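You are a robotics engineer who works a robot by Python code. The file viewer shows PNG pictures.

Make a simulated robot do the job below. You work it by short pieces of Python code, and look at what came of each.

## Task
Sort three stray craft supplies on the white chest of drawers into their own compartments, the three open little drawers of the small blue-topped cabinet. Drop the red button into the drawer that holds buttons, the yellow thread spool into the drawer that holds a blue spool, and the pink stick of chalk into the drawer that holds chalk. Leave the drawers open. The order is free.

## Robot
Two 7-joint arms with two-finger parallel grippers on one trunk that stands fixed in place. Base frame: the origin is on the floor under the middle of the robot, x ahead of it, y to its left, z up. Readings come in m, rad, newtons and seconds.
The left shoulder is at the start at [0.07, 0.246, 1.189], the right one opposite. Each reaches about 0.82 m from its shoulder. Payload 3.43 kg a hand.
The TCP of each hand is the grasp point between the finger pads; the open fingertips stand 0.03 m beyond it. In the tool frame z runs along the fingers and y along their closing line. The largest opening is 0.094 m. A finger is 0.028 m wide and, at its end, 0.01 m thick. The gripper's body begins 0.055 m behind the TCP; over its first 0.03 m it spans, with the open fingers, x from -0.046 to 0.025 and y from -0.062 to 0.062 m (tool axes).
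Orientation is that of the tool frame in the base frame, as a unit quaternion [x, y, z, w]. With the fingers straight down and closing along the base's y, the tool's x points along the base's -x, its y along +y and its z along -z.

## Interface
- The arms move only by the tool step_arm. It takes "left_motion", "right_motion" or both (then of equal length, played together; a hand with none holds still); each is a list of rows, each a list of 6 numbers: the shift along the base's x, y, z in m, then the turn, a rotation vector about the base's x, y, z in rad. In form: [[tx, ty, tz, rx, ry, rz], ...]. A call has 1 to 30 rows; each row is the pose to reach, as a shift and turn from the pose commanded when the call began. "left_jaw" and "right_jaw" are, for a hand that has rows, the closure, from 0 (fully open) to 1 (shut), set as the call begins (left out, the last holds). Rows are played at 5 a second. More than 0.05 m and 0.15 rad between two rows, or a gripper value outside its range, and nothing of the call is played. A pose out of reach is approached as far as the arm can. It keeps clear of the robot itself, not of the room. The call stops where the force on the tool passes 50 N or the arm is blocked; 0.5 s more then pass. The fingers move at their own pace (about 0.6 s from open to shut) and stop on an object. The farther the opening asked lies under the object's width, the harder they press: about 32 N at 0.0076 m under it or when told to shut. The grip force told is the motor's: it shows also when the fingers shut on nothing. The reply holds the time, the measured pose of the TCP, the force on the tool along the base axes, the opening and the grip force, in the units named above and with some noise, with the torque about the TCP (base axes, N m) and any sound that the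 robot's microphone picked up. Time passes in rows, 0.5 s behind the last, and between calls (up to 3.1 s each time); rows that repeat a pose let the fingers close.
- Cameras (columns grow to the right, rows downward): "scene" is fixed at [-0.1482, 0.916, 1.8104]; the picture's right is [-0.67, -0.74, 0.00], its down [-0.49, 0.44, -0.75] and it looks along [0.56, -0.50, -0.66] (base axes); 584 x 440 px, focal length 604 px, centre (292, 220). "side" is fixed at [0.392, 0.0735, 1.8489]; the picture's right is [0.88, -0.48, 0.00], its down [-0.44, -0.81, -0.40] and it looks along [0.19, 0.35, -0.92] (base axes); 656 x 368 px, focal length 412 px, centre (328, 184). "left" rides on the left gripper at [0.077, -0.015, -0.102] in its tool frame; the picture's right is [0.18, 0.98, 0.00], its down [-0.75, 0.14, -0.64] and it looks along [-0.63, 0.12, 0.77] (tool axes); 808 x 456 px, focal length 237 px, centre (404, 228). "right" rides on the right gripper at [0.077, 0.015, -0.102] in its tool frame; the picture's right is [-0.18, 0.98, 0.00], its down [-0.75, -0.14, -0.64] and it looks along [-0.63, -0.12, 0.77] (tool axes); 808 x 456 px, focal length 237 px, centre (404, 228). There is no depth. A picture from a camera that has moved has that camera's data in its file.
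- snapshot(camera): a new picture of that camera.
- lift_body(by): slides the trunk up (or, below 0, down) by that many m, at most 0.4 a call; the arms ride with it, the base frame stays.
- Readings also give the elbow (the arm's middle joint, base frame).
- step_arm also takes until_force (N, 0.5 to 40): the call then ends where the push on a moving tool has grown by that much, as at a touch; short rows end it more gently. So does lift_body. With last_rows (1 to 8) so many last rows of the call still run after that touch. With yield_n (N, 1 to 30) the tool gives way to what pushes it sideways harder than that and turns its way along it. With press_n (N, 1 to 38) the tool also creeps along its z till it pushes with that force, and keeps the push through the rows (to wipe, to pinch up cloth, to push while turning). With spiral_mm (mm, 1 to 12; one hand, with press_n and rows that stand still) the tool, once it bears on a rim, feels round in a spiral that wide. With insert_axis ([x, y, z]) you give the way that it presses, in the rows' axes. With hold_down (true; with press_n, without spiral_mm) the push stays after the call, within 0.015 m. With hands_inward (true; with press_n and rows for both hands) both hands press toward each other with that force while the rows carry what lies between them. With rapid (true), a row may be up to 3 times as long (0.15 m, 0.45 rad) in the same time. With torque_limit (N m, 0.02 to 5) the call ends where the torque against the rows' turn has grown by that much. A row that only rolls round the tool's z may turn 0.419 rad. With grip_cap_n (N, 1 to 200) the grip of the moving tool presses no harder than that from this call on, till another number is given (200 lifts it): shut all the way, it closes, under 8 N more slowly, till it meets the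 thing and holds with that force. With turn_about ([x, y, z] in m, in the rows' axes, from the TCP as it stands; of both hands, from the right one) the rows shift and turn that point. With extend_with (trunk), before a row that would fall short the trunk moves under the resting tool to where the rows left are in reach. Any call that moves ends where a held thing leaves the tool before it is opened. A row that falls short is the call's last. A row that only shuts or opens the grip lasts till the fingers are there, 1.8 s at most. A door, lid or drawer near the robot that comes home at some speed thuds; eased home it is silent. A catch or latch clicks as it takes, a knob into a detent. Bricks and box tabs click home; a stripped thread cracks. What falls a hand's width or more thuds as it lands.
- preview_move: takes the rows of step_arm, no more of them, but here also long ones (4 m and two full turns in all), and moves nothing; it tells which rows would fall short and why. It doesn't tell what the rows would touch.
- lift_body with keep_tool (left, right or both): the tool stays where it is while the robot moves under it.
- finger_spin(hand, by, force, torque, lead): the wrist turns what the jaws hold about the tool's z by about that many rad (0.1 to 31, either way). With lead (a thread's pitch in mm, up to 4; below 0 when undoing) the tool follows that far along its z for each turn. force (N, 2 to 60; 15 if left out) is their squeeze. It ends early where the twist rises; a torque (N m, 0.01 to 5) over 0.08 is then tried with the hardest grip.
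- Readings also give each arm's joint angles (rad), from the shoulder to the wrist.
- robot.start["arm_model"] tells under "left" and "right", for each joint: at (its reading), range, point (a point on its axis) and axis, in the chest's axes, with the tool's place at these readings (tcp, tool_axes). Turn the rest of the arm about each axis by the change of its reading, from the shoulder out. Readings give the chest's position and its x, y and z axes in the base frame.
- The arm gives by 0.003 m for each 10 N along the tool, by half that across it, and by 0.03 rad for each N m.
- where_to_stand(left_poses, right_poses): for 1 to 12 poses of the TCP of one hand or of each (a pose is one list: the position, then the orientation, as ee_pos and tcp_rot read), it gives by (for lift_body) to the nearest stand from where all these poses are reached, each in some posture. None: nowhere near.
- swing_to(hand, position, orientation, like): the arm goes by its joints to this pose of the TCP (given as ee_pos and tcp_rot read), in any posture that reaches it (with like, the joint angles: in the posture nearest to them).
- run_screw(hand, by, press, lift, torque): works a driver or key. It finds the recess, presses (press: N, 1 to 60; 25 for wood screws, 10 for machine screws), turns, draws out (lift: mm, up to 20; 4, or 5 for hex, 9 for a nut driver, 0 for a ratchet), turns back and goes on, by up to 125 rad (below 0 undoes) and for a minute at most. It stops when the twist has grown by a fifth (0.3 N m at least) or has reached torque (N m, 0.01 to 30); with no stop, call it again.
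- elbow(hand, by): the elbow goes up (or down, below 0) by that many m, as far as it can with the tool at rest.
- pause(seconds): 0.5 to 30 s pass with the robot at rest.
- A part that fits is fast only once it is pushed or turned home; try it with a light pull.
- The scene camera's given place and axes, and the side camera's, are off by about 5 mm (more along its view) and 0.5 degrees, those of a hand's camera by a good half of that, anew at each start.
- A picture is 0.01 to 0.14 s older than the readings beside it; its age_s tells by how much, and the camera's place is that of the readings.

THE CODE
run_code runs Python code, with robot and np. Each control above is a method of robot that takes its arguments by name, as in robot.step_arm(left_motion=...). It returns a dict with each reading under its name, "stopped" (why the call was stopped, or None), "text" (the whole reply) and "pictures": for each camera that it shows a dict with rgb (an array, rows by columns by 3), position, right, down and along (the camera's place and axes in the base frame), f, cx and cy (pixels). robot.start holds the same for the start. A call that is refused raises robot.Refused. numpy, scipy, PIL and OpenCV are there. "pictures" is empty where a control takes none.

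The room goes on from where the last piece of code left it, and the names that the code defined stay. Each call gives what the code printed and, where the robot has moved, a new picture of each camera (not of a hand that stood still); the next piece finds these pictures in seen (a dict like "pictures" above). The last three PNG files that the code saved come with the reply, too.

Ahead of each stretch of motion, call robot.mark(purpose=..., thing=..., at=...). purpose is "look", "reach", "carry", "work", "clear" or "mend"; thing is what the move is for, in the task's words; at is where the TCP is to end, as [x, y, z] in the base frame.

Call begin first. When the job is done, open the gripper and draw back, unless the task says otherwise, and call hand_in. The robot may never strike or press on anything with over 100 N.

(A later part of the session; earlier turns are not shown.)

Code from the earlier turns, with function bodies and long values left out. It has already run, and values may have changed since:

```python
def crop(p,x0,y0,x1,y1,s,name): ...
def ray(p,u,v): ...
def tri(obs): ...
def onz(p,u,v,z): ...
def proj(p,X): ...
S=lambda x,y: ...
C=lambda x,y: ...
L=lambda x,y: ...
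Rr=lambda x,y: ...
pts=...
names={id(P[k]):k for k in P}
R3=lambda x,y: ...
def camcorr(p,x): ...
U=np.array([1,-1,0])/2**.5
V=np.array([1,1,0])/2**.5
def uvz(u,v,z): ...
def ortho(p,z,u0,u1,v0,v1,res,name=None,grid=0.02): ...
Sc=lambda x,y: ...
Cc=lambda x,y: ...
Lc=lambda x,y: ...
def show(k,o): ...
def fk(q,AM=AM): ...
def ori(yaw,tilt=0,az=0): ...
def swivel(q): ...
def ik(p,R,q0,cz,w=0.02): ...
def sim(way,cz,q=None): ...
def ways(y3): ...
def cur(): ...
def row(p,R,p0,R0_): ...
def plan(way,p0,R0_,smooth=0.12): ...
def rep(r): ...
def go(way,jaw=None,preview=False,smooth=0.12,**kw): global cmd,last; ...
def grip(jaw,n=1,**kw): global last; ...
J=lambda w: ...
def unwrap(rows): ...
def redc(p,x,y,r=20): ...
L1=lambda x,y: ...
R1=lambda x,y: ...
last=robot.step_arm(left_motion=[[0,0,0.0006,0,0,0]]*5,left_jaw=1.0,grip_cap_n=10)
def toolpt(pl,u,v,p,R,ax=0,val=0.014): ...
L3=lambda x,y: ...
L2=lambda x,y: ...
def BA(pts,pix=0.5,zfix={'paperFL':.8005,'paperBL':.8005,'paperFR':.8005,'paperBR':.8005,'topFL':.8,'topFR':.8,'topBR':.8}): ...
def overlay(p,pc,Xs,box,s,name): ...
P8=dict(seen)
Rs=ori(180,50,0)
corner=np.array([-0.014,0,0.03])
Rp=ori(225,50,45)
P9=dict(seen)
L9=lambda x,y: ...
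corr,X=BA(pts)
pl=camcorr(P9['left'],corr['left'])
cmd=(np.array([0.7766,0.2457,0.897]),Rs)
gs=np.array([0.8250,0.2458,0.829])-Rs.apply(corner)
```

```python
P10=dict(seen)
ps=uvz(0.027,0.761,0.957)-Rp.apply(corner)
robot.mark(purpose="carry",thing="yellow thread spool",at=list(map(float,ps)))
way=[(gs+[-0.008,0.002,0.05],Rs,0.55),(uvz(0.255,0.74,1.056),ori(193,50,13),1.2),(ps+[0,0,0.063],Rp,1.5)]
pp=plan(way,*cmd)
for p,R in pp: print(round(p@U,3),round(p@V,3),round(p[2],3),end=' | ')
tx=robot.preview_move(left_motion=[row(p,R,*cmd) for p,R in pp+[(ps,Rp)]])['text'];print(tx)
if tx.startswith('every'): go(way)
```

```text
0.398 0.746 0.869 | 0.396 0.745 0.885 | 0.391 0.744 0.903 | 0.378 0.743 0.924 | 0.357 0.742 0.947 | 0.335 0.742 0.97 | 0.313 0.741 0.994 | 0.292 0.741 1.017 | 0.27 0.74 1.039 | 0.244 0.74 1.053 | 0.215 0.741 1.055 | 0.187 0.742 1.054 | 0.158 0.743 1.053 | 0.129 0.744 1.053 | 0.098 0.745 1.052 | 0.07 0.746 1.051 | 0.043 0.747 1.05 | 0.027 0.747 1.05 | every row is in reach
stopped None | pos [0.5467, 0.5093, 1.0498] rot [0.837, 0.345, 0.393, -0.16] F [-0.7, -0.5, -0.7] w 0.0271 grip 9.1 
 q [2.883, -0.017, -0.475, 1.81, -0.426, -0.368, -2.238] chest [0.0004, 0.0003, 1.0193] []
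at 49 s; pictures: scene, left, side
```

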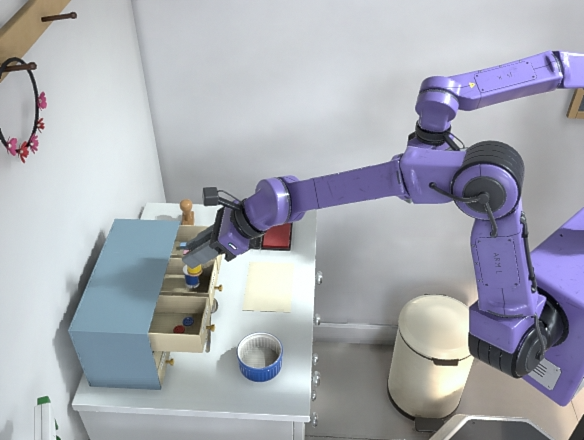

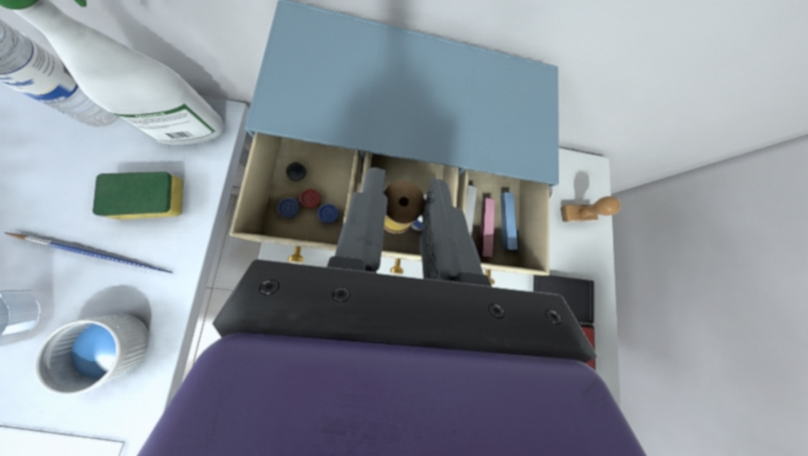

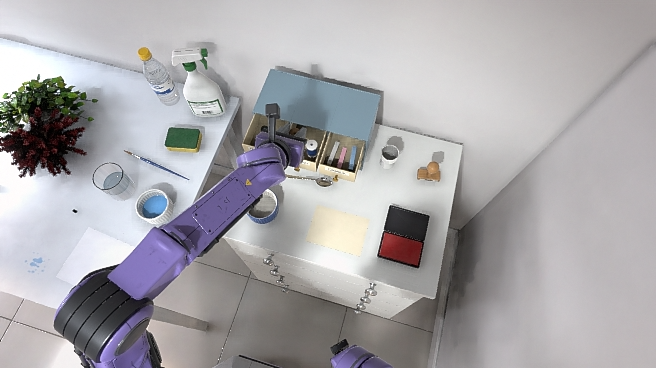

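```python
P11=dict(seen)
for k in P11: names[id(P11[k])]=k
pl=camcorr(P11['left'],corr['left'])
p,R=cur();c=p+R.apply(corner);print('corner',c@U,c@V,c[2])
ring=lambda c,z,r=0.0138:[np.array([c[0]+r*np.cos(a),c[1]+r*np.sin(a),z]) for a in np.linspace(0,2*np.pi,16,endpoint=False)]
overlay(P11['left'],pl,[c+[0,0,0.013]]+ring(c,c[2]-0.029),(320,130,500,280),6,'a.png')
ortho(pl,0.967,-0.12,0.20,0.70,0.87,0.00025,'b.png',grid=0.01);
overlay(P11['scene'],camcorr(P11['scene'],corr['scene']),[c+[0,0,0.013]]+ring(c,c[2]-0.029),(160,220,250,310),10,'c.png')
```

```text
corner 0.026616415755170448 0.7608040235090393 1.0198470087821352
at 49 s; pictures: a.png, b.png, c.png
```

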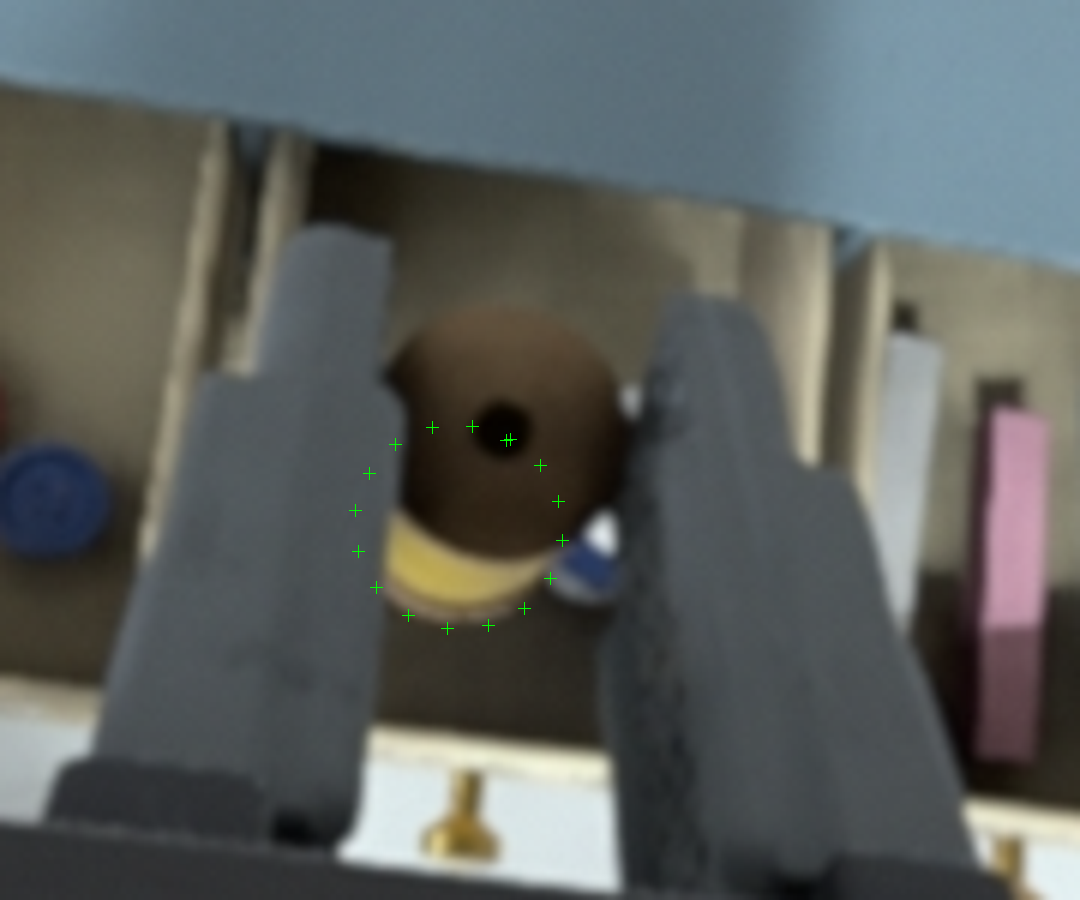

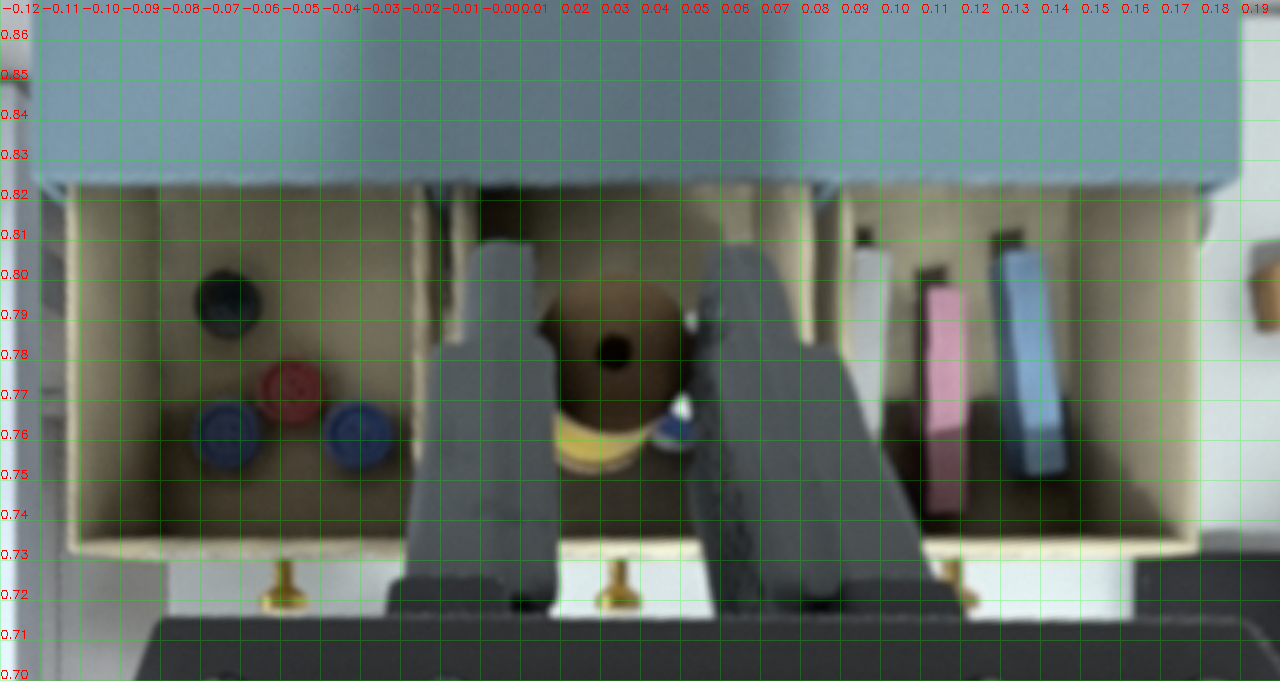

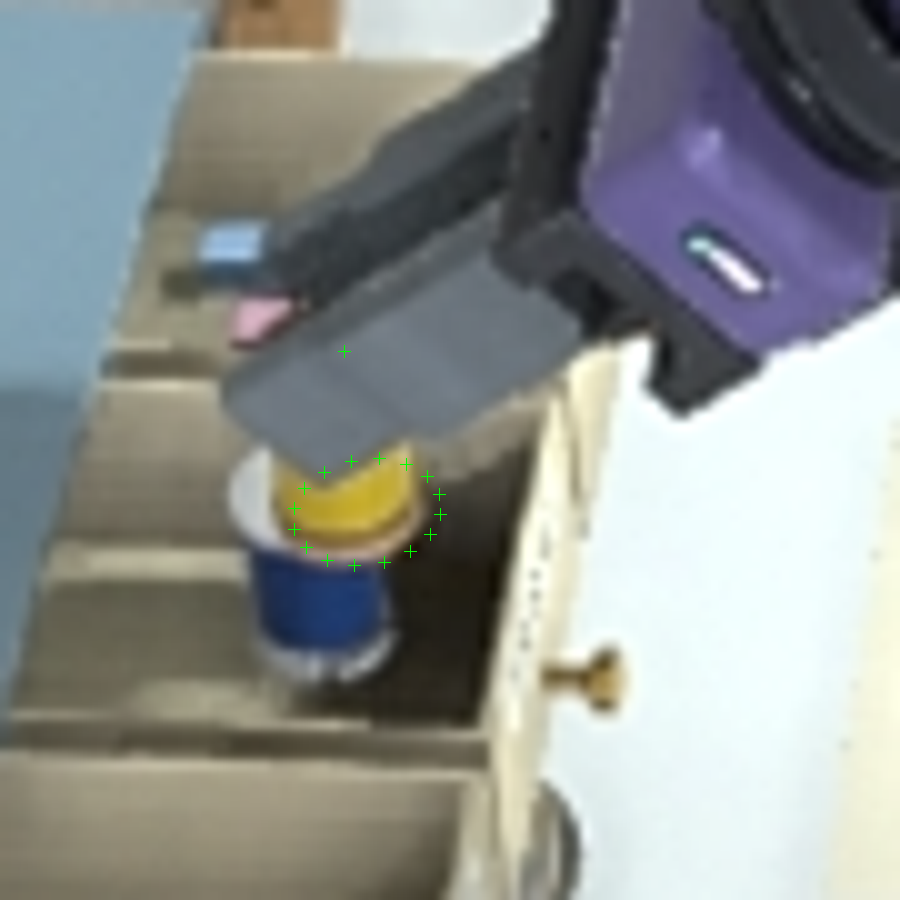

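```python
ps=uvz(0.0265,0.7575,0.9565)-Rp.apply(corner)
go([(ps+[0,0,0.04],Rp,0.45),(ps,Rp,1.1)])
s=robot.snapshot(camera='left')['pictures']['left'];crop(s,320,130,500,280,6,'a.png')
crop(robot.snapshot(camera='scene')['pictures']['scene'],160,230,250,320,10,'b.png')
crop(robot.snapshot(camera='side')['pictures']['side'],260,110,350,190,10,'c.png')
```

```text
stopped None | pos [0.5445, 0.5085, 0.9858] rot [0.837, 0.345, 0.393, -0.16] F [-0.4, -0.1, 0.3] w 0.0271 grip 8.7 
 q [2.752, -0.087, -0.524, 1.904, -0.475, -0.148, -2.189] chest [0.0003, 0.0002, 1.0193] []
at 51 s; pictures: scene, left, side, a.png, b.png, c.png
```

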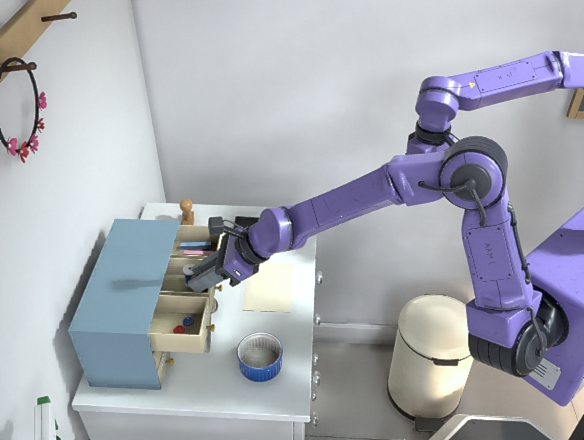

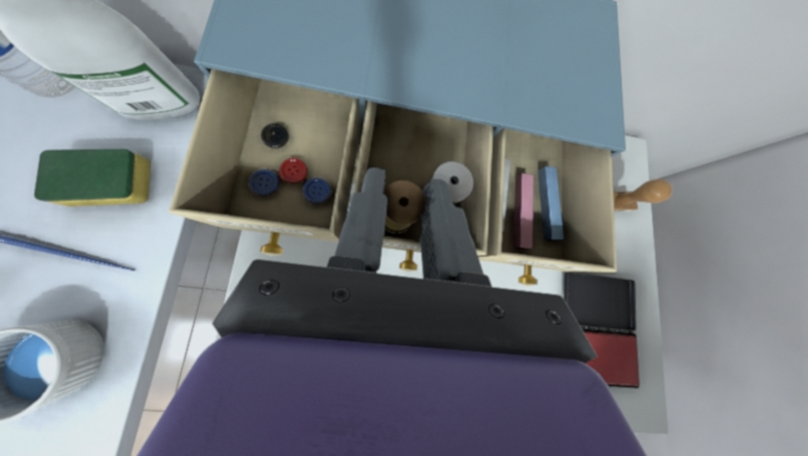

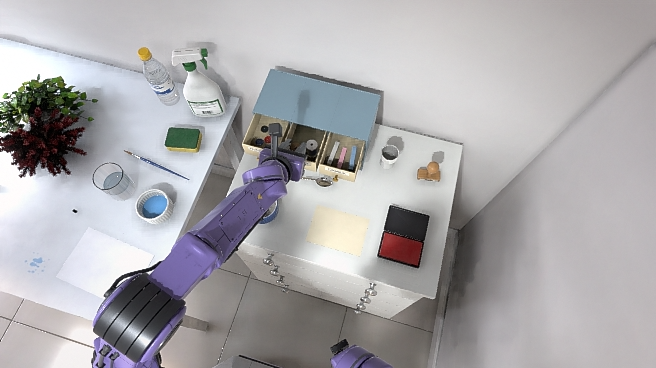

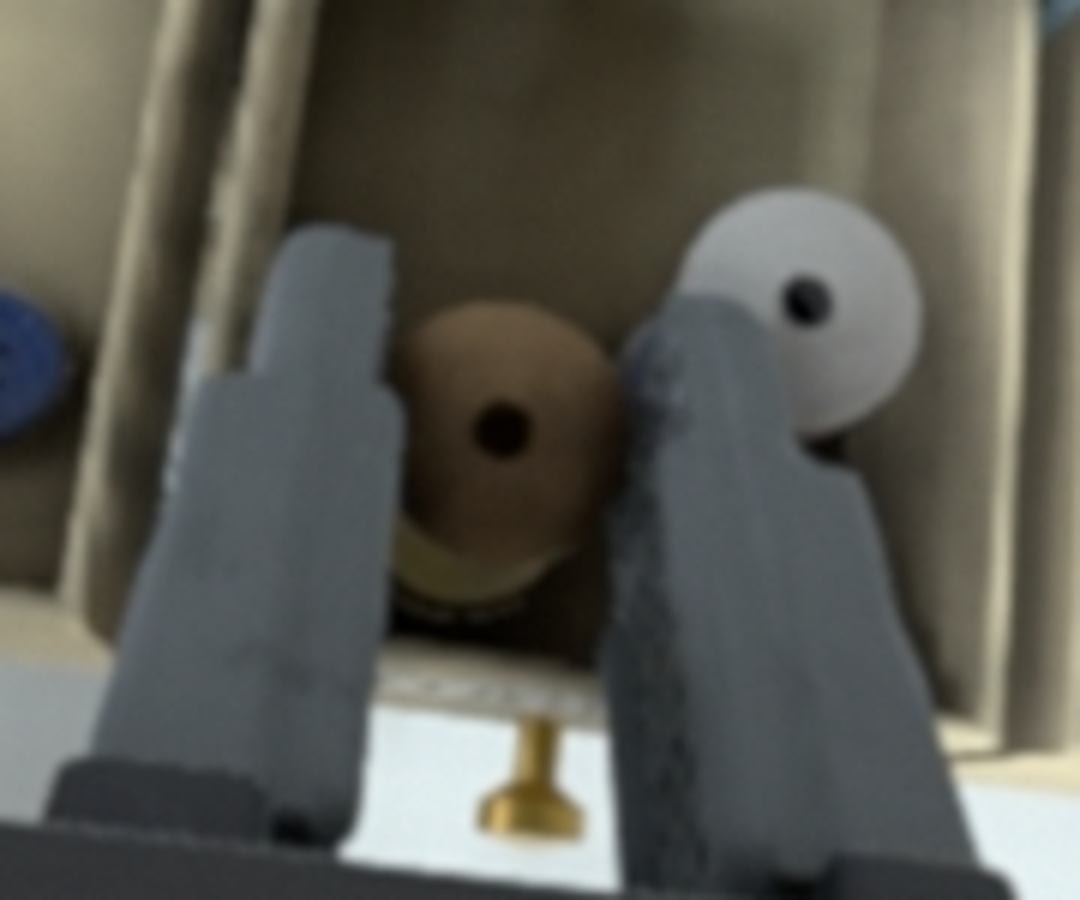

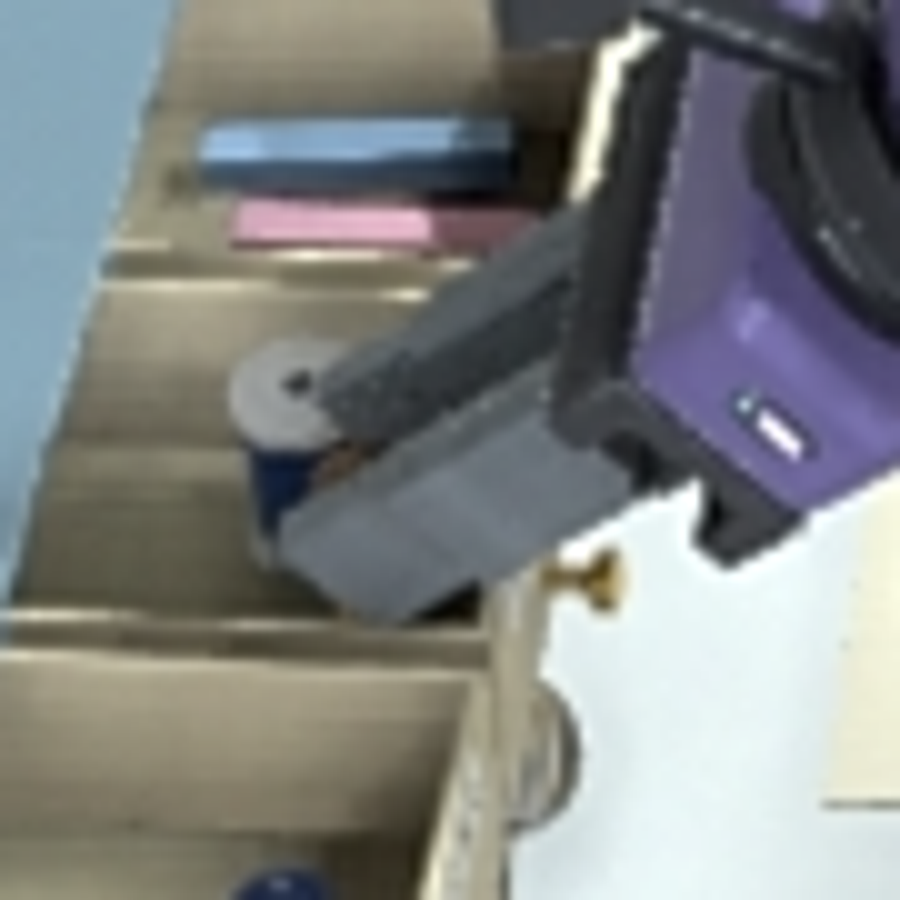

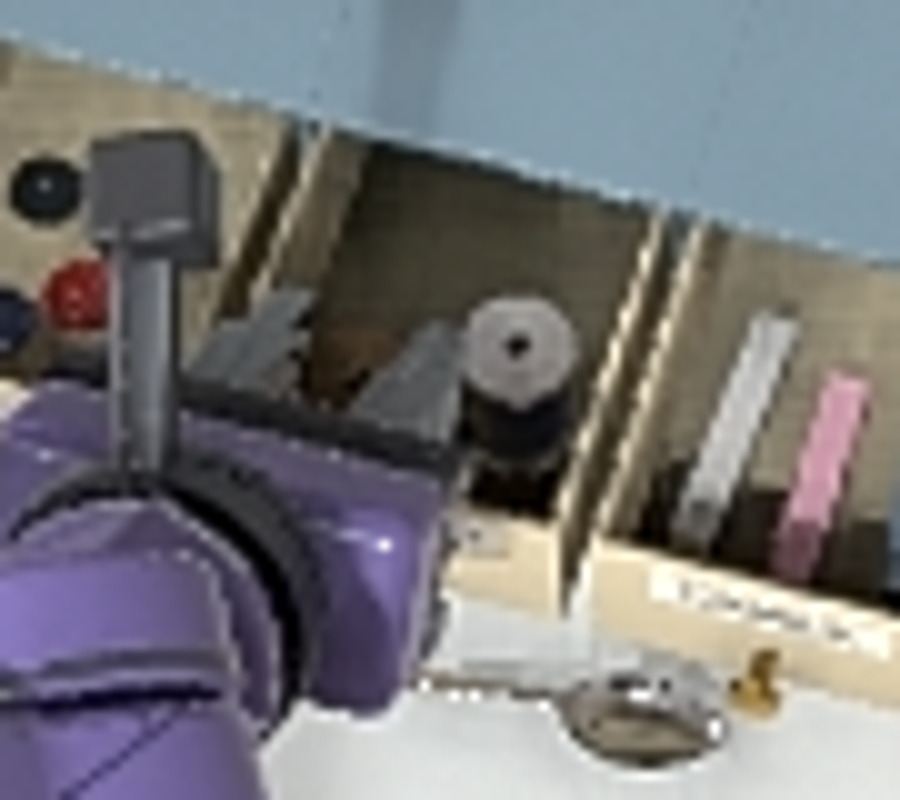

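```python
end=ps+uvz(0.02,-0.07,0.10)
robot.mark(purpose="clear",thing="yellow thread spool",at=list(map(float,end)))
grip(J(0.033),2)
w1=[(ps+uvz(0,-0.003,0.04),Rp,0.6)]
w2=[(end,ori(225,40,45),1.0)]
tx=robot.preview_move(left_motion=[row(p,R,*cmd) for p,R,_ in w1+w2])['text'];print(tx)
go(w1)
if tx.startswith('every') and not last['stopped']: go(w2,jaw=0.0)
crop(robot.snapshot(camera='scene')['pictures']['scene'],60,180,340,430,4,'b.png')
crop(robot.snapshot(camera='side')['pictures']['side'],200,50,480,320,4,'c.png')
```

```text
stopped None | pos [0.5448, 0.5087, 0.9854] rot [0.837, 0.345, 0.393, -0.161] F [0.0, 0.2, -0.1] w 0.0333 grip 0.0 
 q [2.751, -0.087, -0.524, 1.904, -0.475, -0.147, -2.189] chest [0.0004, 0.0002, 1.0193] []
every row is in reach
stopped None | pos [0.5415, 0.5055, 1.027] rot [0.837, 0.345, 0.393, -0.161] F [0.1, 0.1, -0.5] w 0.0333 grip 0.0 
 q [2.848, -0.063, -0.497, 1.868, -0.412, -0.279, -2.248] chest [-0.0007, -0.0003, 1.0178] []
stopped None | pos [0.5079, 0.4463, 1.0868] rot [0.867, 0.361, 0.318, -0.131] F [-0.5, 0.4, 0.4] w 0.0941 grip 0.0 
 q [2.96, -0.297, -0.546, 1.843, 0.36, -0.723, -2.67] chest [-0.0007, -0.0002, 1.018] []
at 55 s; pictures: scene, left, side, b.png, c.png
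```

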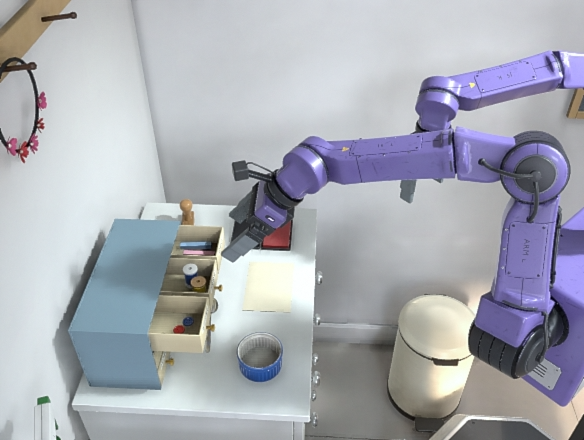

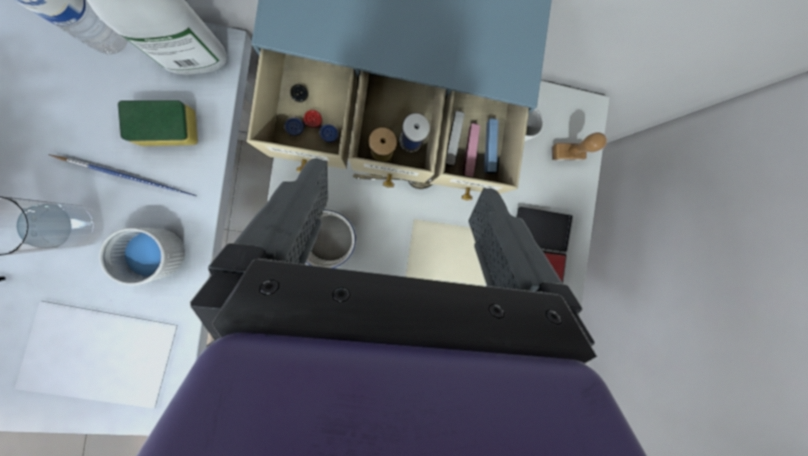

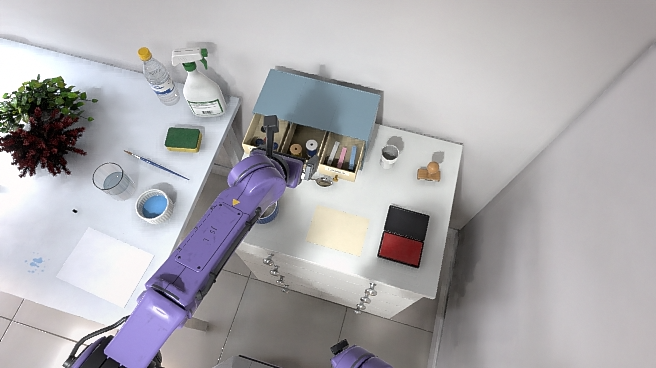

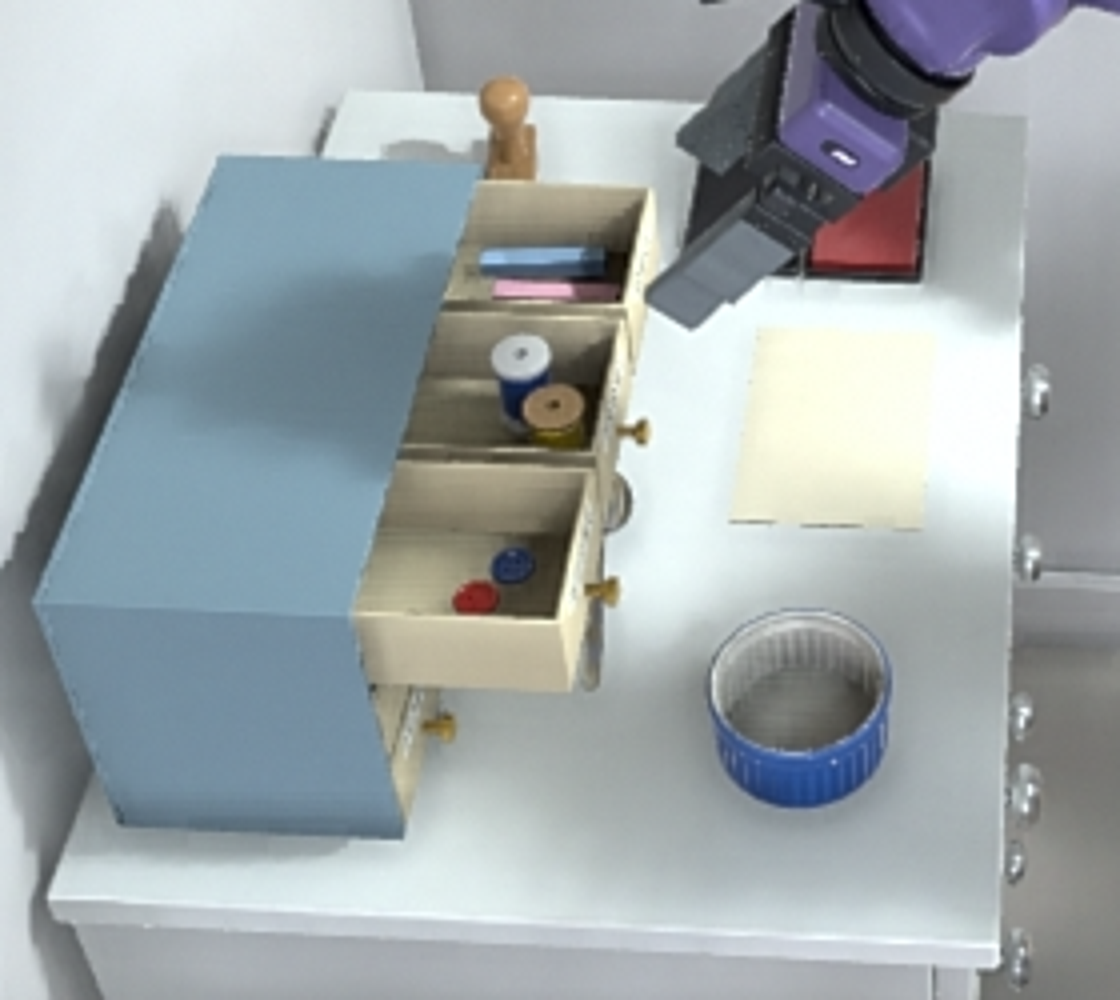

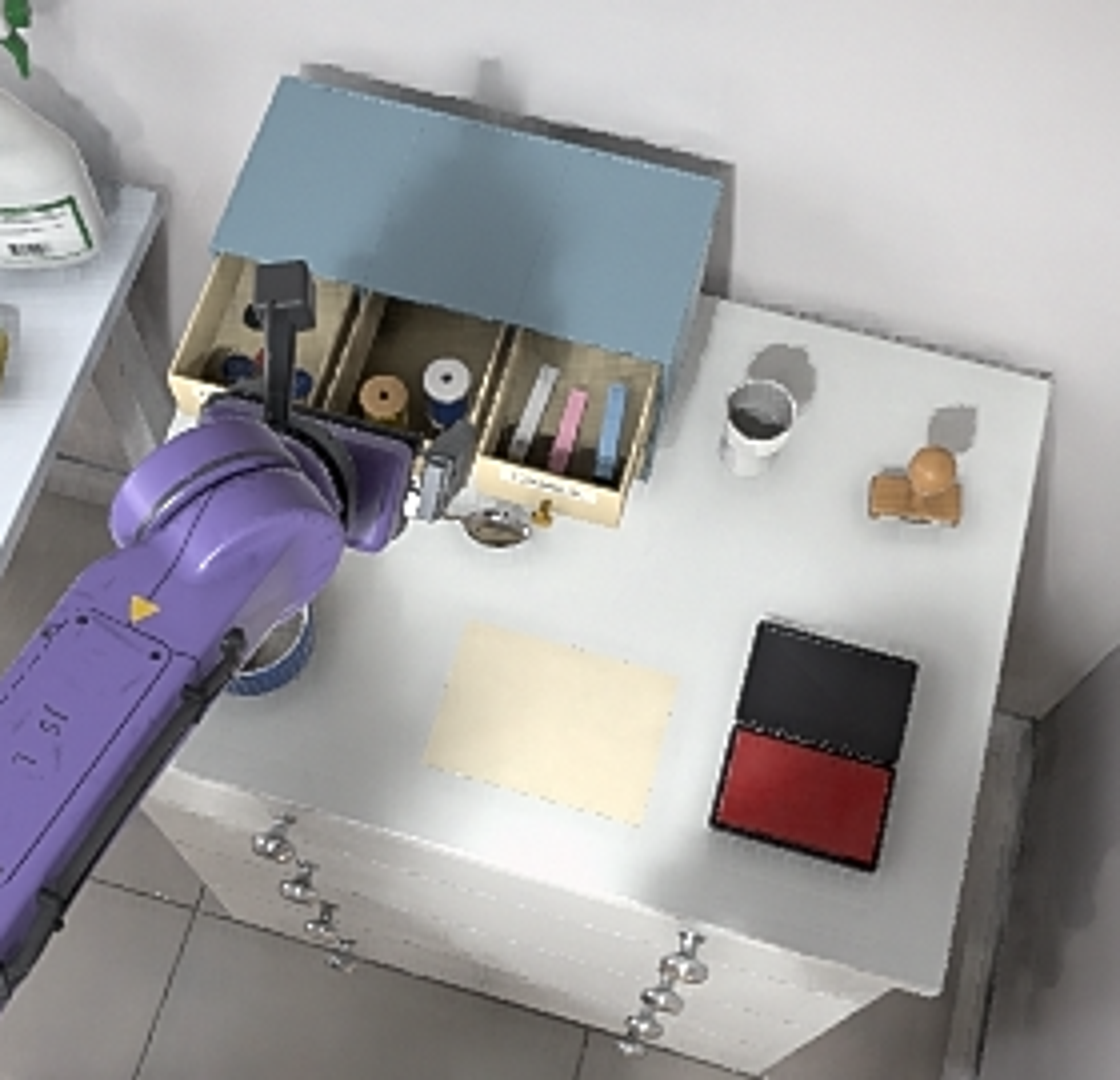

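Request:
hand_in()

```text
Handed in.
```

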